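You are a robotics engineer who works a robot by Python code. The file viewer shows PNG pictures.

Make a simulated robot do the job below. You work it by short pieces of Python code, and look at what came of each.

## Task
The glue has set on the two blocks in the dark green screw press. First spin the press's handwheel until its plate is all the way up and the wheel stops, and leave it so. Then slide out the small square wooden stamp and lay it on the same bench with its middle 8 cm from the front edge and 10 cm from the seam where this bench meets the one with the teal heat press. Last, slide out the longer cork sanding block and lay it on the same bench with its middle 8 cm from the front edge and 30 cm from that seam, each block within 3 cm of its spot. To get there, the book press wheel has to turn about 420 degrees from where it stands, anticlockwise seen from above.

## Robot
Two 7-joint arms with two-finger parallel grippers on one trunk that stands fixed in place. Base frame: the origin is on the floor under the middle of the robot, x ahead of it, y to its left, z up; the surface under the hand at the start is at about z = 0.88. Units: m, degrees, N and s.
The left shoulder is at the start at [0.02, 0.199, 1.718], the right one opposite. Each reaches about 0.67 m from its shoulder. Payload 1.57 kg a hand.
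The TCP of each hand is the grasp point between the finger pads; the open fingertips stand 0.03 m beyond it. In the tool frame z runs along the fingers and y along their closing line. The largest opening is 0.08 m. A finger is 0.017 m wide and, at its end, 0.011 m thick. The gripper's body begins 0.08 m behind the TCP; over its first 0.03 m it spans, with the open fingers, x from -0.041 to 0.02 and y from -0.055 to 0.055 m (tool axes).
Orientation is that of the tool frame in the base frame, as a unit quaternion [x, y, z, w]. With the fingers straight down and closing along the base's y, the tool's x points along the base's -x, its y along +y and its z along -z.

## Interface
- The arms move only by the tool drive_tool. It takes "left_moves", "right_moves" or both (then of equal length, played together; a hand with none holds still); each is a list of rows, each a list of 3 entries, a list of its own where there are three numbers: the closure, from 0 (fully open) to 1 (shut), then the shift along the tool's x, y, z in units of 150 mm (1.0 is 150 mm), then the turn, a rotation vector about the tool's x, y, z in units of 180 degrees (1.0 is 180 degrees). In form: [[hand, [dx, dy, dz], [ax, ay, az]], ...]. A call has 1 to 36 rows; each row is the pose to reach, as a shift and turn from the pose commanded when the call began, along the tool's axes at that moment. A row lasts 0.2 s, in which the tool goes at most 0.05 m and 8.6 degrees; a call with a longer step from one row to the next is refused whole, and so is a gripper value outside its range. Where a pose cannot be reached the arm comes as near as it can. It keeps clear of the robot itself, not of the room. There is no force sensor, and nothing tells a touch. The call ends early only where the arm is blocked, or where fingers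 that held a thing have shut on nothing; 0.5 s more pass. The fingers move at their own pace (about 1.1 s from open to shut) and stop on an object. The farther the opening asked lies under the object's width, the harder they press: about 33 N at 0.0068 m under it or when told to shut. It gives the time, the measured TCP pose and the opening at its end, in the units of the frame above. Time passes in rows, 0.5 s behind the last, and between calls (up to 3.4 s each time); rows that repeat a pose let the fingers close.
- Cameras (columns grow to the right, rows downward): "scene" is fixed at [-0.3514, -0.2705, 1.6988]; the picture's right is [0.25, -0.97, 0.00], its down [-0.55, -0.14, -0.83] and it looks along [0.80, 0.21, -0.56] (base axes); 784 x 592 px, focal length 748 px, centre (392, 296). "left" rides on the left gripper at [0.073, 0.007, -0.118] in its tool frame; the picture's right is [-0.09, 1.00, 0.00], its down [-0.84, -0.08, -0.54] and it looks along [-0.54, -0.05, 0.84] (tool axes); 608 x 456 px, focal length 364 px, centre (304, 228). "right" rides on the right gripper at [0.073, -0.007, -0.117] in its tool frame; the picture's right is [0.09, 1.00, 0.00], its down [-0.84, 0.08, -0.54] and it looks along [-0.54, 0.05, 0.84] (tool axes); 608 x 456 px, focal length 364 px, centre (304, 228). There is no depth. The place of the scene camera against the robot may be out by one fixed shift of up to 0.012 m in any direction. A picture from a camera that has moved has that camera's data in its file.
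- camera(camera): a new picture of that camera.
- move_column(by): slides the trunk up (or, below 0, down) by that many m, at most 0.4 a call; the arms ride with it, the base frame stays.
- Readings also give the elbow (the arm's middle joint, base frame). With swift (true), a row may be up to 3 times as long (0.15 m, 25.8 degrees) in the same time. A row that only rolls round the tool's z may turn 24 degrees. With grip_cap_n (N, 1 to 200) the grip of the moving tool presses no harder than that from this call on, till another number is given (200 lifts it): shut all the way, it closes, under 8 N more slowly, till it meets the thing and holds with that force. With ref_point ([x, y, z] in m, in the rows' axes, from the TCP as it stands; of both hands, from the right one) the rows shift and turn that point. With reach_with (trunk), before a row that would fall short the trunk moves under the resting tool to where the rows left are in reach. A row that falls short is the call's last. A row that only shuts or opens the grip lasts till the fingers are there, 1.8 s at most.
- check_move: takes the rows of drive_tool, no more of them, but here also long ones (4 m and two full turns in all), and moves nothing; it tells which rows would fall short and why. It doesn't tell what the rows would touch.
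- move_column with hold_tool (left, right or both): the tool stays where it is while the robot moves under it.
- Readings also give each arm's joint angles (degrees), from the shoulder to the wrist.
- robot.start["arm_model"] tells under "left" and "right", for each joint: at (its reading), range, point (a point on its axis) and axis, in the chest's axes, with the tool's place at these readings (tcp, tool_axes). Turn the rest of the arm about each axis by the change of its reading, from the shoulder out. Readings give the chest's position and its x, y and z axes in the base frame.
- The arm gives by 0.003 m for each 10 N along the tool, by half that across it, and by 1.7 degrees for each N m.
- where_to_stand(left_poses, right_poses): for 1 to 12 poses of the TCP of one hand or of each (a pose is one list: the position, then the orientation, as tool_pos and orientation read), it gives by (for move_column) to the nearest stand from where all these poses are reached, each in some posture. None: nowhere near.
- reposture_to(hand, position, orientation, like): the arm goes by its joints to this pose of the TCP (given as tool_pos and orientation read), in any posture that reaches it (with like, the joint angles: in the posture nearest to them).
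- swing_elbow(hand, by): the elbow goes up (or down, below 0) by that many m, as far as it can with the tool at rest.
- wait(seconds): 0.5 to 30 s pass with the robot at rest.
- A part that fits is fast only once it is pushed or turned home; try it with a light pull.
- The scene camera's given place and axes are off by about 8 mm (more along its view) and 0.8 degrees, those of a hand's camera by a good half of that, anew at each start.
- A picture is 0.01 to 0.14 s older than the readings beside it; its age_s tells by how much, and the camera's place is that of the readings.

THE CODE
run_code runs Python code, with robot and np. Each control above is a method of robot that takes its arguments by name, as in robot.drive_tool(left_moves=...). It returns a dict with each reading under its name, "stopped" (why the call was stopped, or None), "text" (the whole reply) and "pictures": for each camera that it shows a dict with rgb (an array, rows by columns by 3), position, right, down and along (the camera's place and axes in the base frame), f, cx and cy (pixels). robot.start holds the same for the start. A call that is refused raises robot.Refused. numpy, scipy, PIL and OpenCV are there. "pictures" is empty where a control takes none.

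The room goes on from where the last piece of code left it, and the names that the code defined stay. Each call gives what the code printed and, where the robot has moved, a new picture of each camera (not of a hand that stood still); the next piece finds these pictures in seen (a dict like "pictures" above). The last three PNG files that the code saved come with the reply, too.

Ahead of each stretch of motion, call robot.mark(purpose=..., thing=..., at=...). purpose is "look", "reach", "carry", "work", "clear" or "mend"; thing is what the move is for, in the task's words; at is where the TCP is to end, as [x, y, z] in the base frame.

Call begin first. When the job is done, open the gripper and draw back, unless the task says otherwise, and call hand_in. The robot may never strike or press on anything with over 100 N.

Request:
begin()

```text
The code runs in /workdir/runs/start0.
time: 0.0
left_tool_pos: [0.3126, 0.2741, 1.35]
left_orientation: [0.0, 1.0, 0.0, -0.001]
left_opening: 0.08
left_joint angles: [23.4, 46.8, -34.4, 98.0, 51.0, -92.2, 29.0]
left_elbow: [0.1101, 0.3624, 1.5679]
right_tool_pos: [0.2632, -0.3536, 1.3671]
right_orientation: [-0.001, 1.0, -0.001, 0.0]
right_opening: 0.08
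right_joint angles: [9.1, 69.6, -27.5, 105.3, 65.4, -79.2, 24.1]
right_elbow: [0.0574, -0.4173, 1.6301]
trunk travel left (down, up): [-1.093, 0.147]
chest position: [-0.0009, -0.0006, 1.7187]
chest axes: [[1.0, 0.0, 0.0], [0.0, 1.0, 0.0], [0.0, 0.0, 1.0]]
at 0 s; pictures: scene, right, left
```

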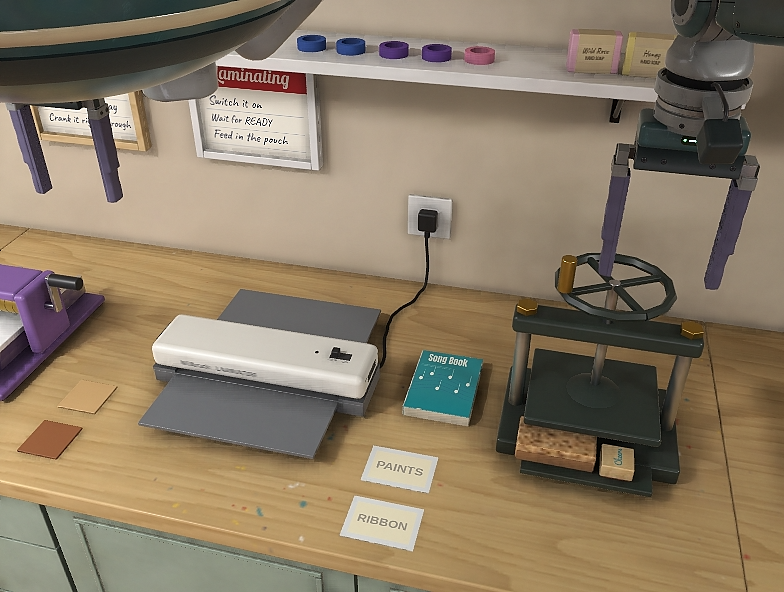

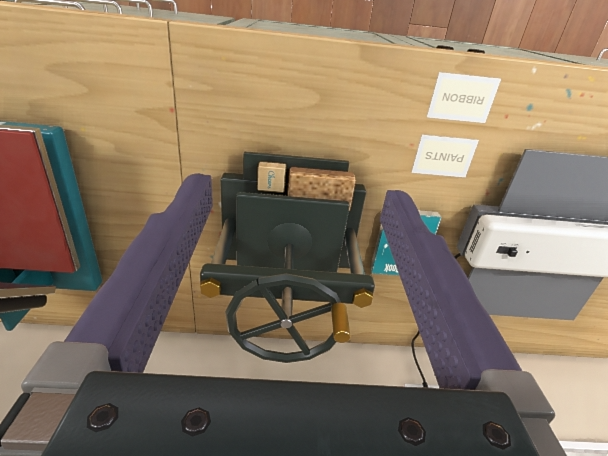

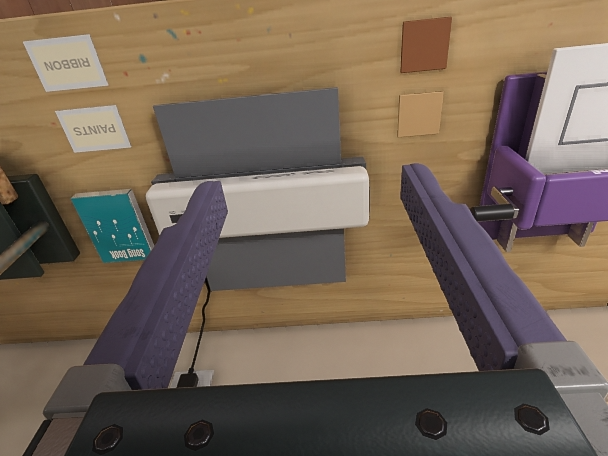

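```python
import numpy as np, cv2
from PIL import Image
S=robot.start
print(S.keys())
for k,v in S.items():
    if k not in('pictures','text'): print(k,v)
P0=S['pictures']
for n,p in P0.items():
    print(n,{k:v for k,v in p.items() if k!='rgb'})
def crop(p,box,s,name):
    im=Image.fromarray(np.asarray(p['rgb']).astype(np.uint8)).crop(box)
    im=im.resize((im.width*s,im.height*s),Image.BICUBIC); im.save(name)
crop(P0['scene'],(480,230,730,510),4,'a.png')
crop(P0['right'],(180,140,400,380),5,'b.png')
```

```text
dict_keys(['stopped', 'text', 'time', 'left_tool_pos', 'left_orientation', 'left_opening', 'left_joint angles', 'left_elbow', 'right_tool_pos', 'right_orientation', 'right_opening', 'right_joint angles', 'right_elbow', 'trunk travel left (down, up)', 'chest position', 'chest axes', 'pictures', 'arm_model'])
stopped None
time 0.0
left_tool_pos [0.3126, 0.2741, 1.35]
left_orientation [0.0, 1.0, 0.0, -0.001]
left_opening 0.08
left_joint angles [23.4, 46.8, -34.4, 98.0, 51.0, -92.2, 29.0]
left_elbow [0.1101, 0.3624, 1.5679]
right_tool_pos [0.2632, -0.3536, 1.3671]
right_orientation [-0.001, 1.0, -0.001, 0.0]
right_opening 0.08
right_joint angles [9.1, 69.6, -27.5, 105.3, 65.4, -79.2, 24.1]
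right_elbow [0.0574, -0.4173, 1.6301]
trunk travel left (down, up) [-1.093, 0.147]
chest position [-0.0009, -0.0006, 1.7187]
chest axes [[1.0, 0.0, 0.0], [0.0, 1.0, 0.0], [0.0, 0.0, 1.0]]
arm_model {'left': {'at': [23.42, 46.82, -34.42, 98.02, 51.0, -92.17, 29.03], 'range': [[-66.0, 170.0], [-23.0, 147.0], [-147.0, 147.0], [2.0, 144.0], [-164.0, 164.0], [-115.0, 115.0], [-172.0, 172.0]], 'point': [[0.02, 0.1378, 0.0], [0.02, 0.1989, 0.0], [0.0395, 0.2513, -0.0451], [0.1092, 0.3632, -0.1515], [0.1814, 0.3465, -0.1653], [0.3126, 0.2737, -0.1597], [0.3126, 0.2737, -0.2147]], 'axis': [[0.0, -1.0, 0.0], [0.9176, 0.0, 0.3975], [-0.272, -0.7292, 0.6279], [-0.2796, -0.5645, -0.7766], [-0.8738, 0.4848, -0.0377], [-0.4851, -0.8744, 0.0], [0.0, 0.0, 1.0]], 'slides': [False, False, False, False, False, False, False], 'tcp': [0.3125, 0.2737, -0.3697], 'tool_axes': [[-1.0, -0.0002, 0.0], [-0.0002, 1.0, 0.0], [0.0, 0.0, -1.0]]}, 'right': {'at': [9.05, 69.63, -27.52, 105.28, 65.44, -79.23, 24.09], 'range': [[-66.0, 170.0], [-23.0, 147.0], [-147.0, 147.0], [2.0, 144.0], [-164.0, 164.0], [-115.0, 115.0], [-172.0, 172.0]], 'point': [[0.02, -0.1378, 0.0], [0.02, -0.1989, 0.0], [0.0239, -0.2662, -0.0247], [0.0578, -0.419, -0.0898], [0.129, -0.4131, -0.1137], [0.2636, -0.3528, -0.1419], [0.2636, -0.3528, -0.1969]], 'axis': [[0.0, -1.0, 0.0], [-0.9876, 0.0, -0.1573], [0.0547, -0.9375, -0.3437], [0.3256, -0.3086, 0.8937], [0.8961, 0.4021, -0.1876], [0.4095, -0.9123, 0.0008], [-0.0003, -0.001, -1.0]], 'slides': [False, False, False, False, False, False, False], 'tcp': [0.2635, -0.353, -0.3519], 'tool_axes': [[-1.0, -0.0014, 0.0003], [-0.0014, 1.0, -0.001], [-0.0003, -0.001, -1.0]]}}
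scene {'position': array([-0.3514, -0.2705,  1.6988]), 'right': array([ 0.2489, -0.9685,  0.    ]), 'down': array([-0.5465, -0.1405, -0.8256]), 'along': array([ 0.7996,  0.2055, -0.5642]), 'f': 747.7, 'cx': 392.0, 'cy': 296.0, 'age_s': 0.064}
right {'position': array([ 0.1912, -0.3587,  1.4844]), 'right': array([-0.0936,  0.9956, -0.0013]), 'down': array([0.8372, 0.0793, 0.5412]), 'along': array([ 0.5389,  0.0497, -0.8409]), 'f': 364.3, 'cx': 304.0, 'cy': 228.0, 'age_s': 0.046}
left {'position': array([0.239 , 0.2797, 1.4674]), 'right': array([9.190e-02, 9.958e-01, 4.000e-04]), 'down': array([ 0.8365, -0.0775,  0.5425]), 'along': array([ 0.5402, -0.0495, -0.8401]), 'f': 364.3, 'cx': 304.0, 'cy': 228.0, 'age_s': 0.034}
at 0 s; pictures: a.png, b.png
```

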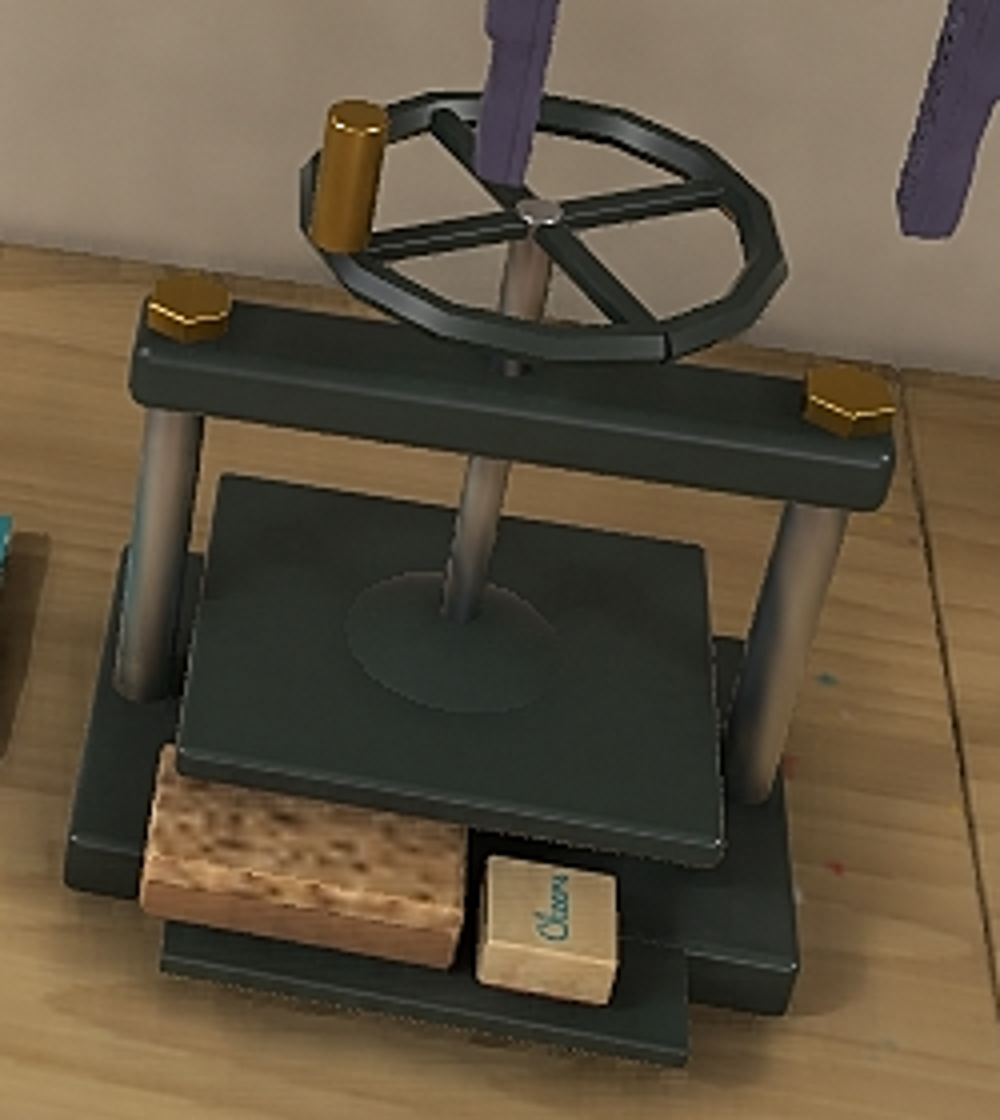

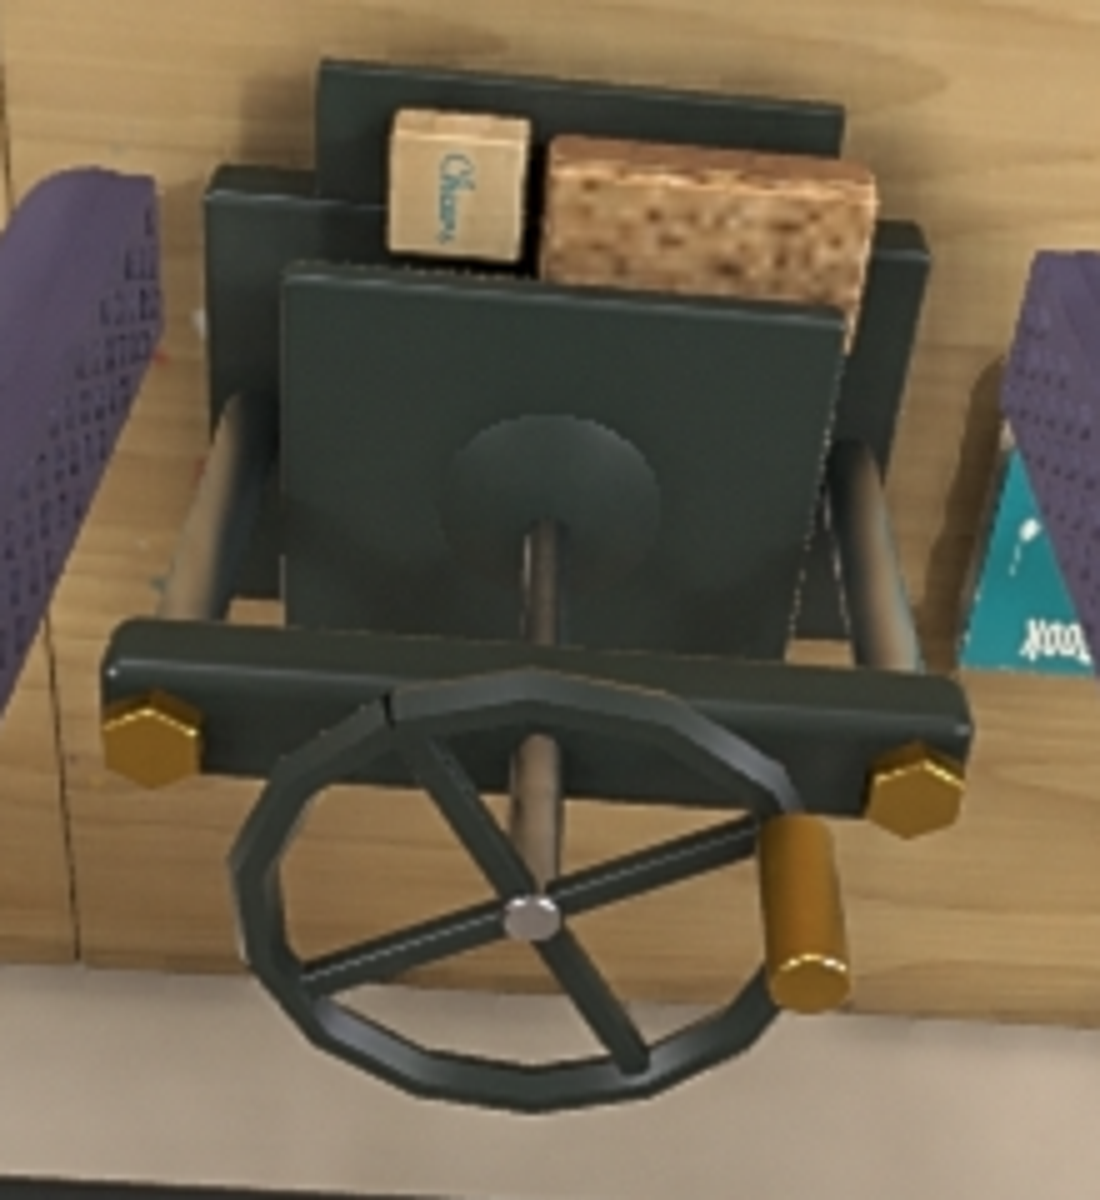

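```python
def ray(p,uv):
    d=np.array(p['along'])+np.array(p['right'])*(uv[0]-p['cx'])/p['f']+np.array(p['down'])*(uv[1]-p['cy'])/p['f']
    return np.array(p['position']),d/np.linalg.norm(d)
def tri(obs):
    A=np.zeros((3,3));b=np.zeros(3);rs=[]
    for p,uv in obs:
        o,d=ray(p,uv);M=np.eye(3)-np.outer(d,d);A+=M;b+=M@o;rs.append((o,M))
    x=np.linalg.solve(A,b)
    return x,[round(float(np.linalg.norm(M@(x-o))),4) for o,M in rs]
def onz(p,uv,z):
    o,d=ray(p,uv);return o+d*(z-o[2])/d[2]
def proj(p,X):
    v=np.array(X)-p['position'];z=v@p['along']
    return np.array([p['cx']+p['f']*(v@p['right'])/z,p['cy']+p['f']*(v@p['down'])/z])
np.set_printoptions(precision=4,suppress=True)
sc=lambda x,y:(480+x/4,230+y/4)
rc=lambda x,y:(180+x/5,140+y/5)
F={'hub':((539,211),(531,917)),'knobtop':((358,116),(811,984)),
'nutL':((190,298),(914,798)),'nutR':((850,391),(151,744)),
'plateFL':((181,750),(840,318)),'plateFR':((722,846),(287,279)),
'stampFL':((479,948),(529,140)),'stampFR':((614,967),(394,131)),'stampBL':((487,855),(521,260)),'stampBR':((616,872),(389,251)),
'corkFL':((142,876),(874,185)),'corkFR':((461,925),(550,161)),
'baseFR':((797,965),(208,197)),'baseFL':((68,843),(928,259)),
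'lipFR':((689,1050),(320,68)),'lipFL':((162,960),(845,112)),'seamback':((897,372),(79,962))}
for k,(a,b) in F.items():
    print(k,*tri([(P0['scene'],sc(*a)),(P0['right'],rc(*b))]))
crop(P0['scene'],(320,330,520,570),5,'a.png')
crop(P0['right'],(360,20,608,290),4,'b.png')
crop(P0['left'],(0,0,240,290),4,'c.png')
```

```text
hub [ 0.5892 -0.3517  1.1164] [0.005, 0.005]
knobtop [ 0.5335 -0.284   1.1806] [0.0056, 0.0056]
nutL [ 0.5765 -0.2354  1.0682] [0.0051, 0.0051]
nutR [ 0.5999 -0.4738  1.0482] [0.0026, 0.0026]
plateFL [ 0.4929 -0.2561  0.92  ] [0.0035, 0.0035]
plateFR [ 0.5045 -0.4527  0.9062] [0.0033, 0.0033]
stampFL [ 0.4508 -0.3704  0.8876] [0.0034, 0.0034]
stampFR [ 0.4515 -0.4174  0.8892] [0.003, 0.003]
stampBL [ 0.4967 -0.3709  0.8899] [0.0042, 0.0042]
stampBR [ 0.4974 -0.4179  0.8914] [0.0032, 0.0032]
corkFL [ 0.4537 -0.2481  0.8916] [0.0043, 0.0043]
corkFR [ 0.4556 -0.3628  0.8927] [0.0037, 0.0037]
baseFR [ 0.4979 -0.4887  0.8599] [0.0026, 0.0026]
baseFL [ 0.4953 -0.2171  0.8608] [0.005, 0.005]
lipFR [ 0.4397 -0.4467  0.8668] [0.0033, 0.0033]
lipFL [ 0.4368 -0.2592  0.8678] [0.0047, 0.0047]
seamback [ 1.0352 -0.5915  0.7671] [0.0009, 0.0009]
at 0 s; pictures: a.png, b.png, c.png
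```

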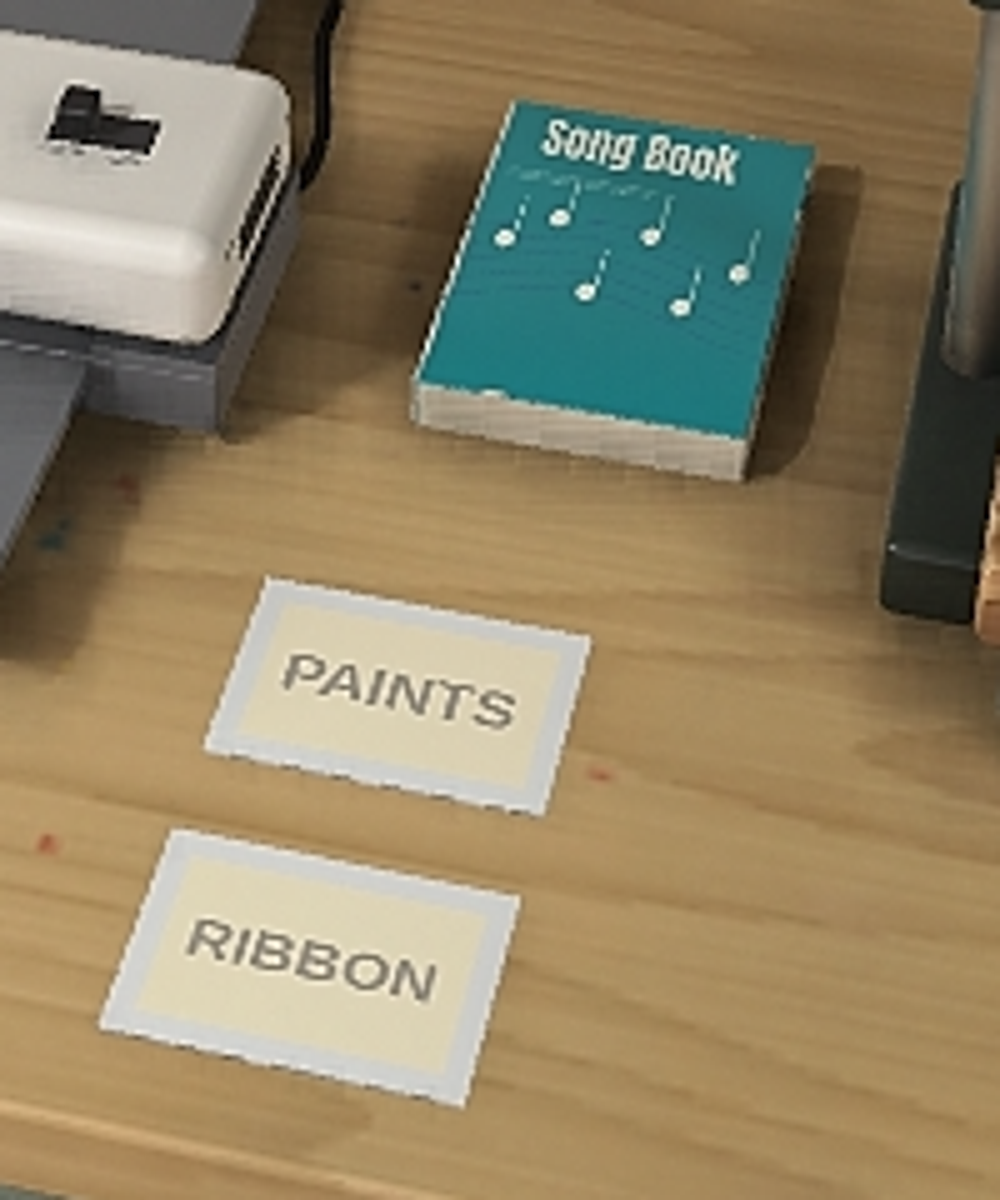

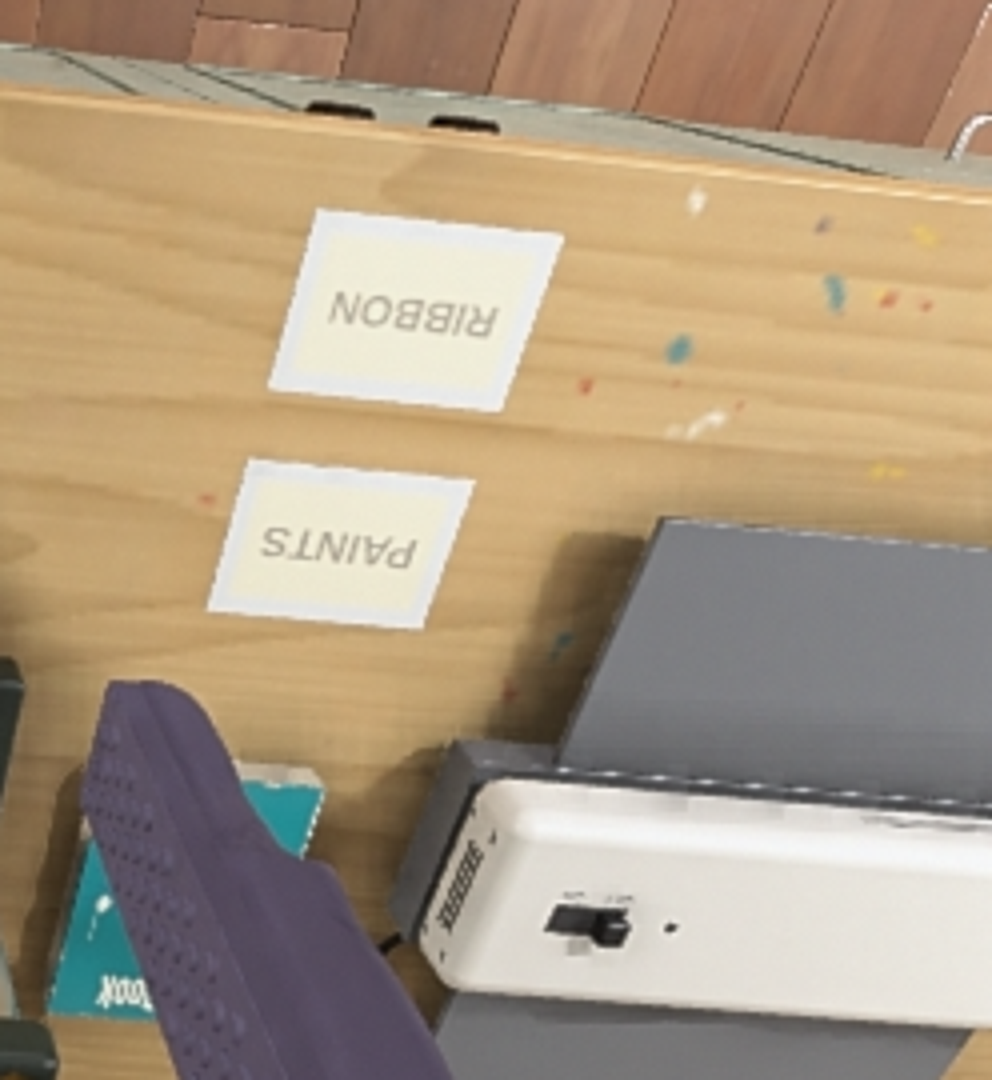

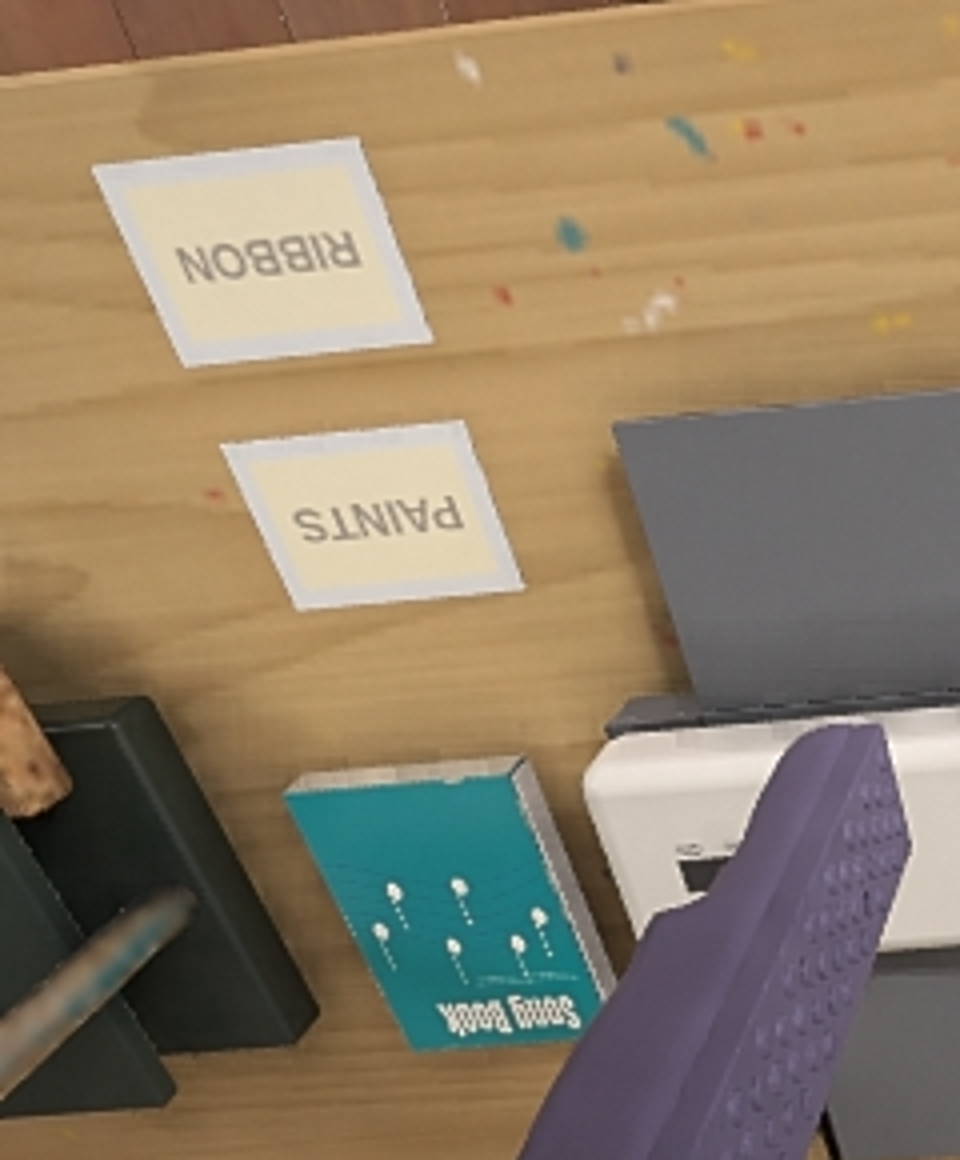

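```python
crop(P0['scene'],(0,0,784,592),2,'a.png')
crop(P0['right'],(0,0,608,456),2,'b.png')
crop(P0['left'],(0,0,608,456),2,'c.png')
s2=lambda x,y:(320+x/5,330+y/5)
r2=lambda x,y:(360+x/4,20+y/4)
l2=lambda x,y:(x/4,y/4)
G={'rib_FL':((98,1027),(565,235),(358,137)),'rib_FR':((465,1108),(317,208),(92,166)),'rib_BL':((172,828),(501,412),(434,343)),'rib_BR':((521,897),(268,389),(186,368)),
'pai_FL':((204,748),(475,480),(463,420)),'pai_FR':((545,816),(248,459),(220,444)),'pai_BL':((268,576),(423,629),(525,589)),'pai_BR':((592,636),(206,610),(298,611)),
'red1':((599,775),(207,499),(213,494)),'red2':((47,844),(586,386),(503,295))}
for k,(a,b,c) in G.items():
    print(k,*tri([(P0['scene'],s2(*a)),(P0['right'],r2(*b)),(P0['left'],l2(*c))]),*tri([(P0['right'],r2(*b)),(P0['left'],l2(*c))]))
```

```text
rib_FL [ 0.2667 -0.0376  0.8629] [0.0048, 0.0098, 0.0057] [ 0.268  -0.0365  0.8691] [0.0072, 0.0072]
rib_FR [ 0.2664 -0.1394  0.8628] [0.005, 0.0096, 0.0054] [ 0.2678 -0.1375  0.8694] [0.0069, 0.0069]
rib_BL [ 0.3383 -0.0374  0.8626] [0.005, 0.0095, 0.005] [ 0.3392 -0.0366  0.8688] [0.0067, 0.0067]
rib_BR [ 0.3383 -0.1391  0.863 ] [0.0049, 0.0093, 0.005] [ 0.3391 -0.1374  0.8692] [0.0066, 0.0066]
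pai_FL [ 0.3686 -0.0377  0.8624] [0.0045, 0.0092, 0.0052] [ 0.3691 -0.0368  0.868 ] [0.0068, 0.0068]
pai_FR [ 0.3684 -0.1395  0.8631] [0.0049, 0.0095, 0.0051] [ 0.3689 -0.1378  0.8693] [0.0068, 0.0068]
pai_BL [ 0.4397 -0.0374  0.863 ] [0.0048, 0.0091, 0.0047] [ 0.4398 -0.0365  0.8686] [0.0065, 0.0065]
pai_BR [ 0.4401 -0.1392  0.8629] [0.0047, 0.0089, 0.0046] [ 0.4403 -0.138   0.8684] [0.0063, 0.0063]
red1 [ 0.3878 -0.1521  0.8626] [0.0049, 0.0093, 0.005] [ 0.3883 -0.1507  0.8686] [0.0067, 0.0067]
red2 [ 0.3243 -0.0046  0.8615] [0.0046, 0.0096, 0.0055] [ 0.3252 -0.0041  0.8673] [0.0071, 0.0071]
at 0 s; pictures: a.png, b.png, c.png
```

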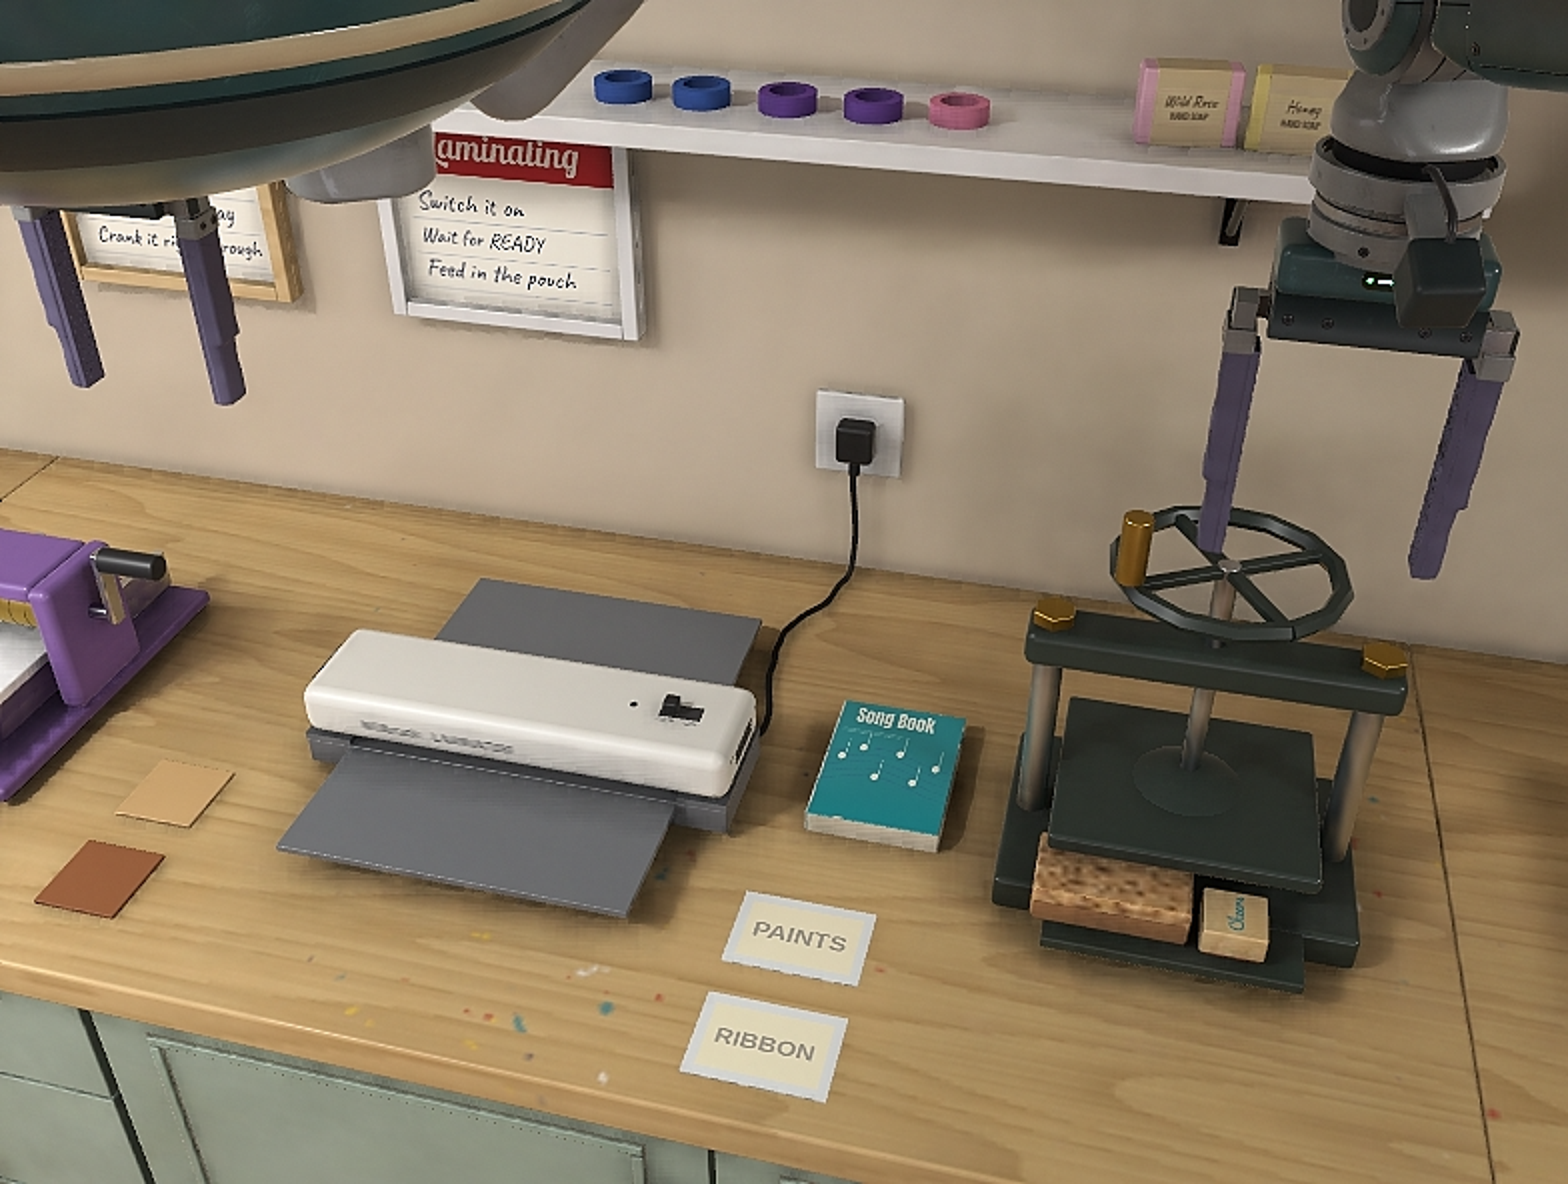

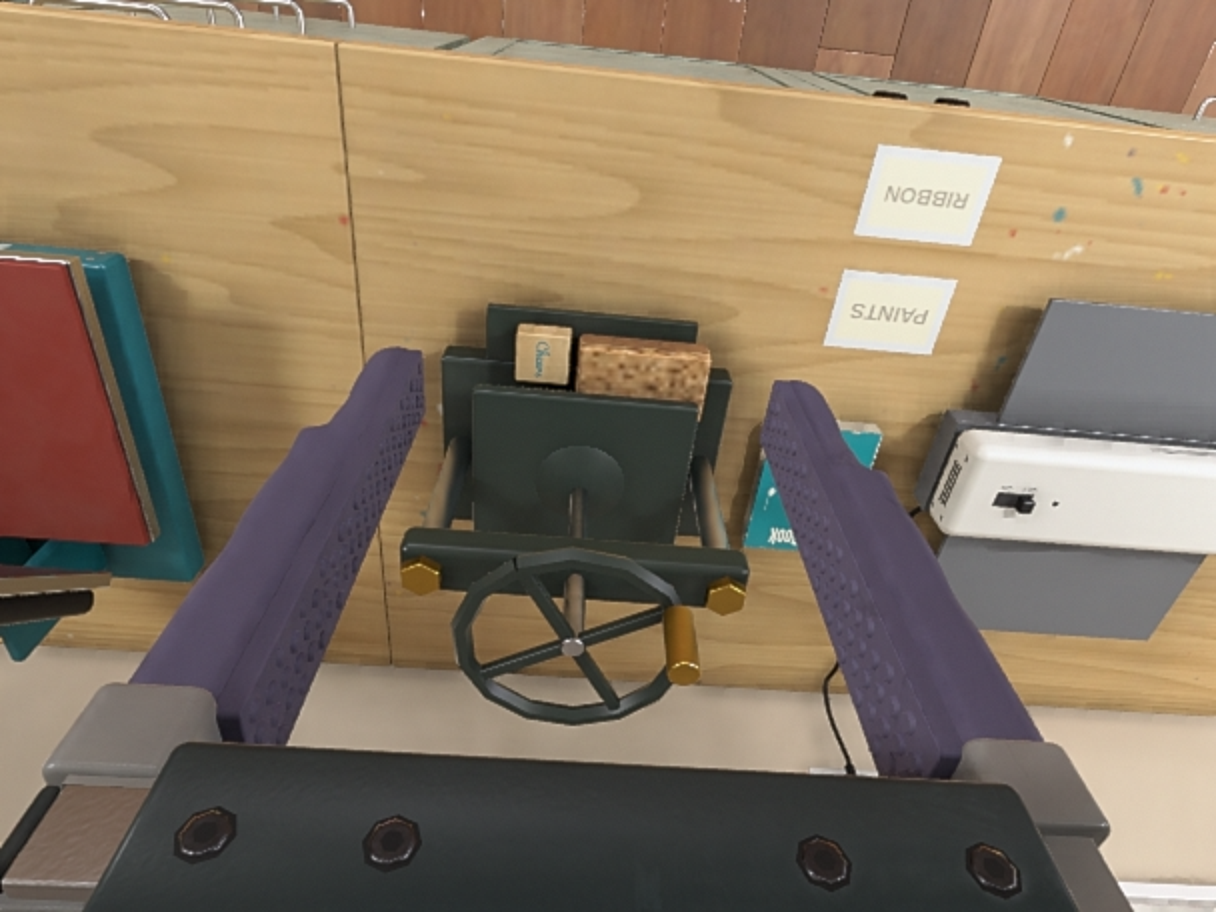

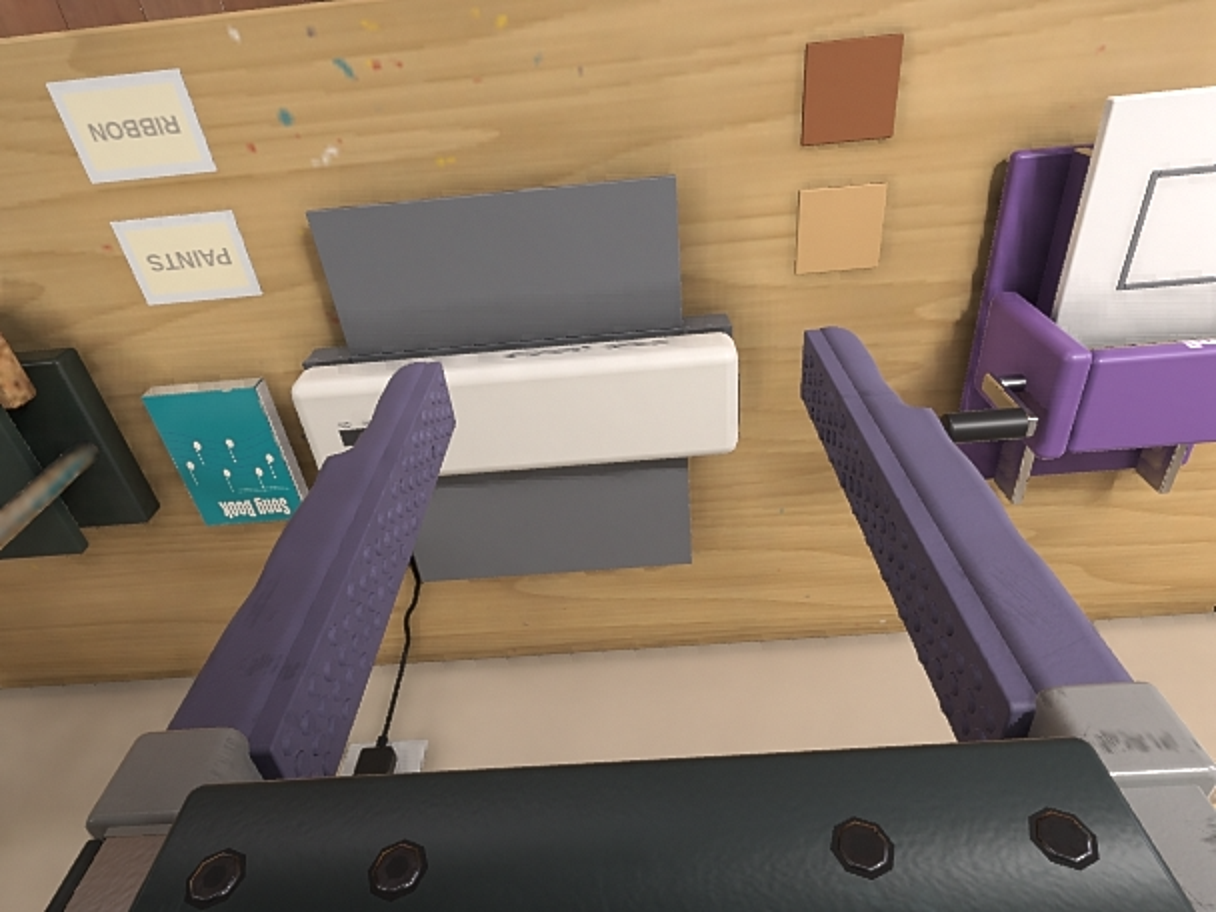

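```python
from scipy.spatial.transform import Rotation as Rot
def toolpt(rd,h,v): return np.array(rd[h+'_tool_pos'])+Rot.from_quat(rd[h+'_orientation']).apply(v)
for cam,h in (('right','right'),('left','left'),('scene','right'),('scene','left')):
    for y in (-.04,.04):
        print(cam,h,y,[proj(P0[cam],toolpt(S,h,[x,y,.03])) for x in (.0085,-.0085)])
def tiles(items,name,s=10,h=20,cols=4):
    ims=[]
    for p,(u,v) in items:
        im=Image.fromarray(np.asarray(p['rgb']).astype(np.uint8)).crop((u-h,v-h,u+h,v+h)).resize((2*h*s,2*h*s),Image.BICUBIC)
        ims.append(im)
    W=2*h*s;rows=(len(ims)+cols-1)//cols
    o=Image.new('RGB',(W*cols,W*rows))
    for i,im in enumerate(ims): o.paste(im,((i%cols)*W,(i//cols)*W))
    o.save(name)
tiles([(P0['right'],(205,190)),(P0['right'],(390,205)),(P0['left'],(220,195)),(P0['left'],(405,180))],'a.png',s=10,h=25,cols=2)
tiles([(P0['scene'],(606,270)),(P0['scene'],(712,280)),(P0['scene'],(43,185)),(P0['scene'],(114,195))],'b.png',s=10,h=25,cols=2)
```

```text
right right -0.04 [array([209.4244, 159.9048]), array([211.2328, 195.0124])]
right right 0.04 [array([392.7885, 175.526 ]), array([384.642 , 208.9557])]
left left -0.04 [array([214.7595, 178.2497]), array([222.923, 211.298])]
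left left 0.04 [array([397.0713, 162.6331]), array([395.3398, 197.3319])]
scene right -0.04 [array([696.5001, 278.6236]), array([695.0199, 268.7069])]
scene right 0.04 [array([603.8931, 266.922 ]), array([604.2642, 257.4694])]
scene left -0.04 [array([102.7221, 192.5999]), array([111.0269, 186.1469])]
scene left 0.04 [array([ 40.7406, 184.7854]), array([ 49.8568, 178.5762])]
at 0 s; pictures: a.png, b.png
```

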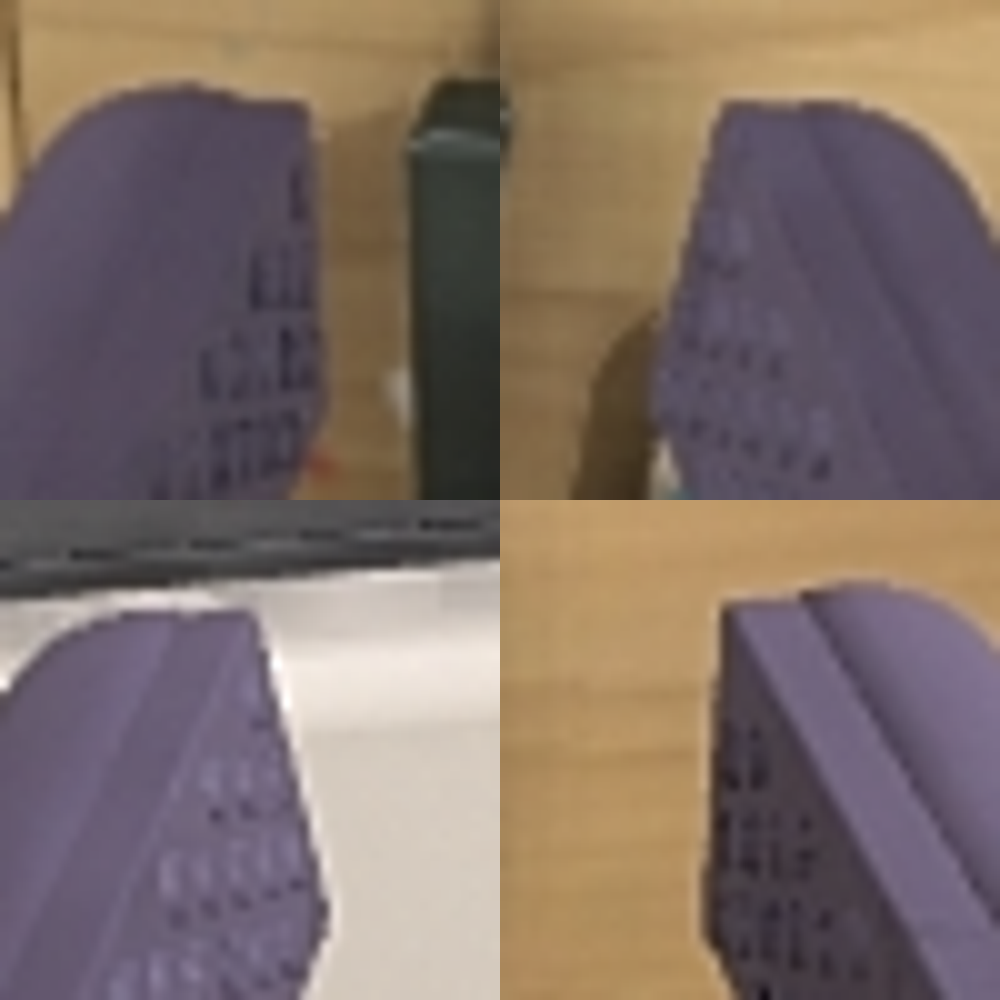

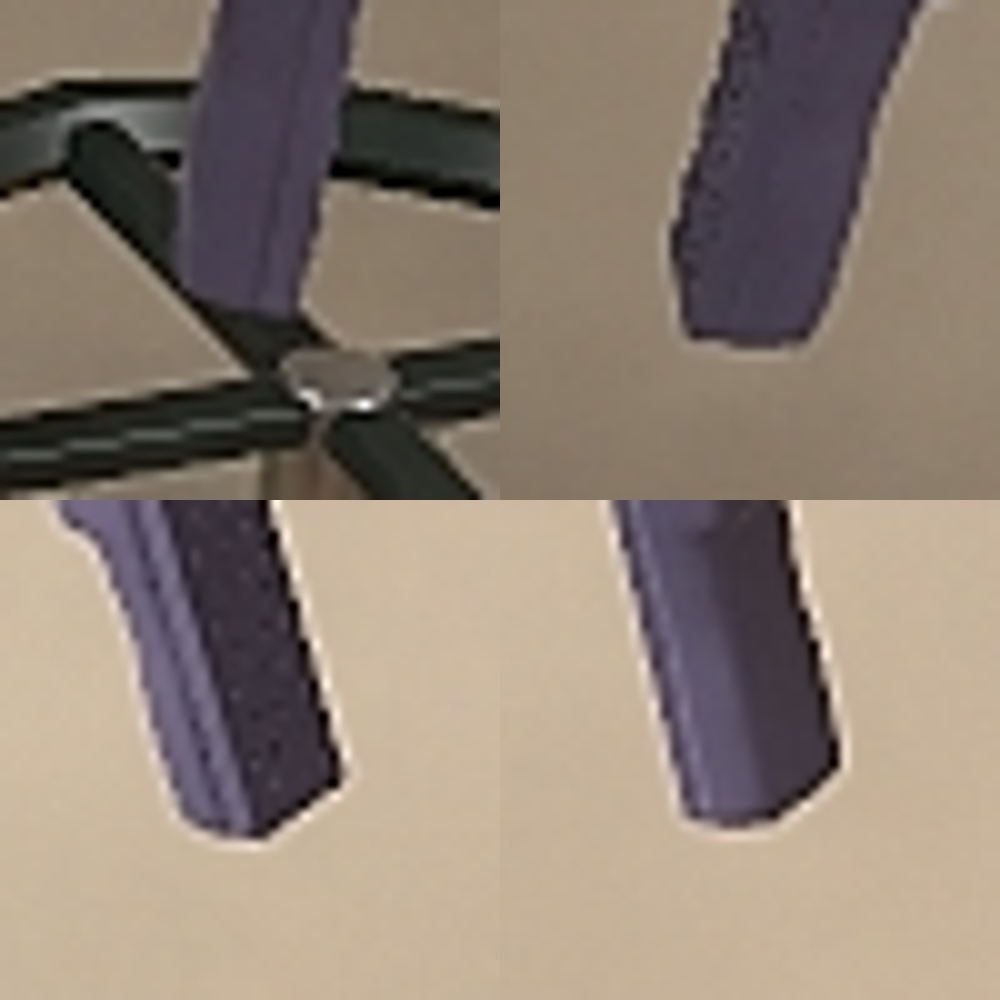

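```python
from scipy.optimize import least_squares
PIC={'s0':('scene',P0['scene']),'r0':('right',P0['right']),'l0':('left',P0['left'])}
OBS={}  # name -> list of (pic, uv)
def add(n,pic,uv): OBS.setdefault(n,[]).append((pic,np.array(uv,float)))
for k,(a,b) in F.items():
    if k=='seamback': continue
    add(k,'s0',sc(*a));add(k,'r0',rc(*b))
for k,(a,b,c) in G.items():
    add('T'+k,'s0',s2(*a));add('T'+k,'r0',r2(*b));add('T'+k,'l0',l2(*c))
h2=lambda x,y:(x/2,y/2)
add('Tseamback','s0',sc(901,372));add('Tseamback','r0',rc(79,962))
add('Tred3','s0',h2(1494,1113));add('Tred3','r0',h2(343,220))
add('Tteal','s0',h2(606,1007));add('Tteal','r0',r2(679,350));add('Tteal','l0',l2(571,234))
for n,a,c in (('br1',(36,901),(903,34)),('br2',(114,917),(806,42)),('br3',(164,856),(803,145)),('br4',(89,840),(892,137)),('tn1',(116,812),(887,183)),('tn2',(188,826),(799,189)),('tn3',(235,772),(796,274)),('tn4',(162,760),(879,268))):
    add(n,'s0',h2(*a));add(n,'l0',h2(*c))
add('tray1','s0',h2(627,915));add('tray1','r0',r2(661,519));add('tray1','l0',l2(613,424))
add('tray2','s0',h2(279,847));add('tray2','l0',h2(675,177))
add('tray3','s0',h2(481,578));add('tray3','l0',h2(691,563))
add('tray4','s0',h2(762,620));add('tray4','r0',h2(1148,640))
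TIPS=[('r0',S,'right',1,-1,(211.0,175.3)),('r0',S,'right',-1,-1,(212.7,205.8)),('r0',S,'right',1,1,(387.2,190.1)),('r0',S,'right',-1,1,(380,219.5)),
('l0',S,'left',1,-1,(220.5,181.2)),('l0',S,'left',-1,-1,(228,211.5)),('l0',S,'left',1,1,(402.3,165.5)),('l0',S,'left',-1,1,(400.2,197)),
('s0',S,'right',1,1,(610.5,276.8)),('s0',S,'right',1,-1,(705.5,288.7)),('s0',S,'right',-1,-1,(704,279.5)),
('s0',S,'left',1,1,(43.8,194)),('s0',S,'left',-1,1,(52.6,188.2)),('s0',S,'left',1,-1,(107,201.5))]
CAMS=['scene','right','left']
def corr(p,e):
    R=np.array([p['right'],p['down'],p['along']]).T
    U,_,Vt=np.linalg.svd(R);R=U@Vt
    R2=R@Rot.from_rotvec(e[3:6]).as_matrix()
    q=dict(p);q.update(position=np.array(p['position'])+R@e[:3],right=R2[:,0],down=R2[:,1],along=R2[:,2],f=p['f']*(1+e[6]))
    return q
EXTRA=[]
def BA(fs=1e-4,verbose=True):
    names=[n for n in OBS if len(OBS[n])>1]
    X0=[tri([(PIC[k][1],uv) for k,uv in OBS[n]])[0] for n in names]
    x0=np.r_[np.zeros(21),0.875,0.0075,0.03,0.0,np.ravel(X0)]
    def res(x,det=False):
        E={c:x[7*i:7*i+7] for i,c in enumerate(CAMS)};zt,w,tz,dy=x[21:25];X=dict(zip(names,x[25:].reshape(-1,3)))
        C={k:corr(p,E[c]) for k,(c,p) in PIC.items()}
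        r=[];d={}
        for c in CAMS:
            sp,sr=(.008,.6) if c=='scene' else (.003,.35)
            r+=list(E[c][:3]/sp)+list(E[c][3:6]/np.radians(sr))+[E[c][6]/fs]
        r+=[(zt-.88)/.01,(w-.008)/.001,(tz-.03)/.001,dy/.0005]
        for n in names:
            for k,uv in OBS[n]:
                e=proj(C[k],X[n])-uv;r+=list(e/.5);d[n,k]=e
            if n[0]=='T': r.append((X[n][2]-zt)/.0005)
        for k,rd,h,sx,sy,uv in TIPS:
            e=proj(C[k],toolpt(rd,h,[sx*w,sy*(rd[h+'_opening']/2+dy),tz]))-uv;r+=list(e/.8);d[k,h,sx,sy]=e
        for fn in EXTRA: r+=list(fn(X))
        if det: return E,X,C,d,x[21:25]
        return np.array(r)
    s=least_squares(res,x0,loss='soft_l1',f_scale=2,x_scale=.01)
    E,X,C,d,m=res(s.x,True)
    if verbose:
        print('cost',s.cost,m)
        for c in E: print(c,E[c][:3],np.degrees(E[c][3:6]),E[c][6])
        for n in X: print(n,X[n])
        print({k:v for k,v in d.items() if np.linalg.norm(v)>1})
    return E,X,C,m
EXTRA=[lambda X:np.array([X['nutL'][2]-X['nutR'][2],X['plateFL'][2]-X['plateFR'][2],X['baseFL'][2]-X['baseFR'][2],X['lipFL'][2]-X['lipFR'][2]])/.001]
E,X,C,m=BA()
_=BA(fs=.01)
```

```text
cost 260.9028576992956 [0.878  0.0079 0.0303 0.0004]
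scene [-0.006  -0.0079  0.0041] [0.1451 0.0277 0.1033] 2.2808449386086164e-07
right [-0.0009 -0.0044 -0.0072] [0.2874 0.6076 0.0518] -3.5498627090544323e-06
left [-0.0022 -0.0017 -0.0018] [-0.4117 -0.0459 -0.0561] -1.2585584069412884e-06
hub [ 0.5508 -0.3448  1.1478]
knobtop [ 0.5137 -0.2802  1.1975]
nutL [ 0.5503 -0.2332  1.093 ]
nutR [ 0.5493 -0.4563  1.0932]
plateFL [ 0.4697 -0.2524  0.9511]
plateFR [ 0.4705 -0.4386  0.9507]
stampFL [ 0.4252 -0.3617  0.9258]
stampFR [ 0.425  -0.4062  0.9286]
stampBL [ 0.4675 -0.3622  0.9297]
stampBR [ 0.4669 -0.4064  0.9327]
corkFL [ 0.4305 -0.2449  0.9258]
corkFR [ 0.4299 -0.3545  0.9306]
baseFR [ 0.4692 -0.4737  0.9002]
baseFL [ 0.4678 -0.2155  0.8997]
lipFR [ 0.4152 -0.4343  0.9052]
lipFL [ 0.4132 -0.2557  0.9049]
Trib_FL [ 0.2623 -0.0343  0.8781]
Trib_FR [ 0.2622 -0.1347  0.8778]
Trib_BL [ 0.3326 -0.034   0.878 ]
Trib_BR [ 0.333  -0.1343  0.8779]
Tpai_FL [ 0.3624 -0.0343  0.8781]
Tpai_FR [ 0.3626 -0.1347  0.878 ]
Tpai_BL [ 0.4325 -0.0339  0.8782]
Tpai_BR [ 0.4331 -0.1342  0.878 ]
Tred1 [ 0.3815 -0.1469  0.8779]
Tred2 [ 0.3186 -0.0018  0.8779]
Tseamback [ 0.8895 -0.5488  0.8779]
Tred3 [ 0.3615 -0.5563  0.8779]
Tteal [0.3007 0.0309 0.878 ]
br1 [0.2877 0.4789 0.8818]
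br2 [0.2864 0.4113 0.8836]
br3 [0.3543 0.4139 0.8811]
br4 [0.3542 0.4796 0.8827]
tn1 [0.3877 0.4794 0.8823]
tn2 [0.3852 0.4116 0.8851]
tn3 [0.4541 0.4129 0.8826]
tn4 [0.4555 0.4819 0.8804]
tray1 [0.3633 0.0359 0.9045]
tray2 [0.3633 0.3151 0.9054]
tray3 [0.74   0.3158 0.9074]
tray4 [ 0.4418 -0.0463  1.2174]
{('tray4', 's0'): array([ -0.2915, -59.1569]), ('tray4', 'r0'): array([-0.3139, -1.005 ])}
cost 259.1509648984323 [0.8799 0.0079 0.0301 0.0002]
scene [-0.0076 -0.0079  0.0067] [0.1532 0.1406 0.1018] -0.004438962998048966
right [-0.0006 -0.0041 -0.005 ] [0.3743 0.5063 0.0734] -0.008390750980743333
left [-0.0017 -0.0016 -0.0005] [-0.3657 -0.2004 -0.045 ] -0.005071244299744185
hub [ 0.5492 -0.3456  1.1493]
knobtop [ 0.5123 -0.2809  1.1988]
nutL [ 0.5489 -0.2341  1.0944]
nutR [ 0.5479 -0.4572  1.0946]
plateFL [ 0.4679 -0.2533  0.9527]
plateFR [ 0.4687 -0.4396  0.9523]
stampFL [ 0.4234 -0.3626  0.9274]
stampFR [ 0.4231 -0.4071  0.9302]
stampBL [ 0.4656 -0.3632  0.9313]
stampBR [ 0.465  -0.4074  0.9343]
corkFL [ 0.4287 -0.2458  0.9274]
corkFR [ 0.428  -0.3555  0.9322]
baseFR [ 0.4671 -0.4748  0.9021]
baseFL [ 0.4658 -0.2166  0.9016]
lipFR [ 0.4132 -0.4353  0.907 ]
lipFL [ 0.4112 -0.2566  0.9067]
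Trib_FL [ 0.2606 -0.0351  0.88  ]
Trib_FR [ 0.2604 -0.1355  0.8797]
Trib_BL [ 0.3308 -0.0349  0.8799]
Trib_BR [ 0.331  -0.1352  0.8799]
Tpai_FL [ 0.3606 -0.0352  0.88  ]
Tpai_FR [ 0.3606 -0.1357  0.8799]
Tpai_BL [ 0.4306 -0.0349  0.8801]
Tpai_BR [ 0.4311 -0.1353  0.8799]
Tred1 [ 0.3795 -0.148   0.8798]
Tred2 [ 0.3169 -0.0027  0.8798]
Tseamback [ 0.8878 -0.5512  0.8798]
Tred3 [ 0.3593 -0.5571  0.8799]
Tteal [0.2991 0.0301 0.8799]
br1 [0.2869 0.4781 0.8828]
br2 [0.2855 0.4104 0.8846]
br3 [0.3533 0.4129 0.8822]
br4 [0.3533 0.4786 0.8837]
tn1 [0.3867 0.4784 0.8834]
tn2 [0.3841 0.4106 0.8862]
tn3 [0.453  0.4118 0.8839]
tn4 [0.4544 0.4807 0.8816]
tray1 [0.3617 0.035  0.9061]
tray2 [0.3622 0.3142 0.9065]
tray3 [0.7385 0.3144 0.9089]
tray4 [ 0.4416 -0.0465  1.2175]
{('tray4', 's0'): array([ -0.2875, -58.8648]), ('tray4', 'r0'): array([-0.31  , -1.0027])}
at 0 s; pictures: none, as the robot has not moved
```

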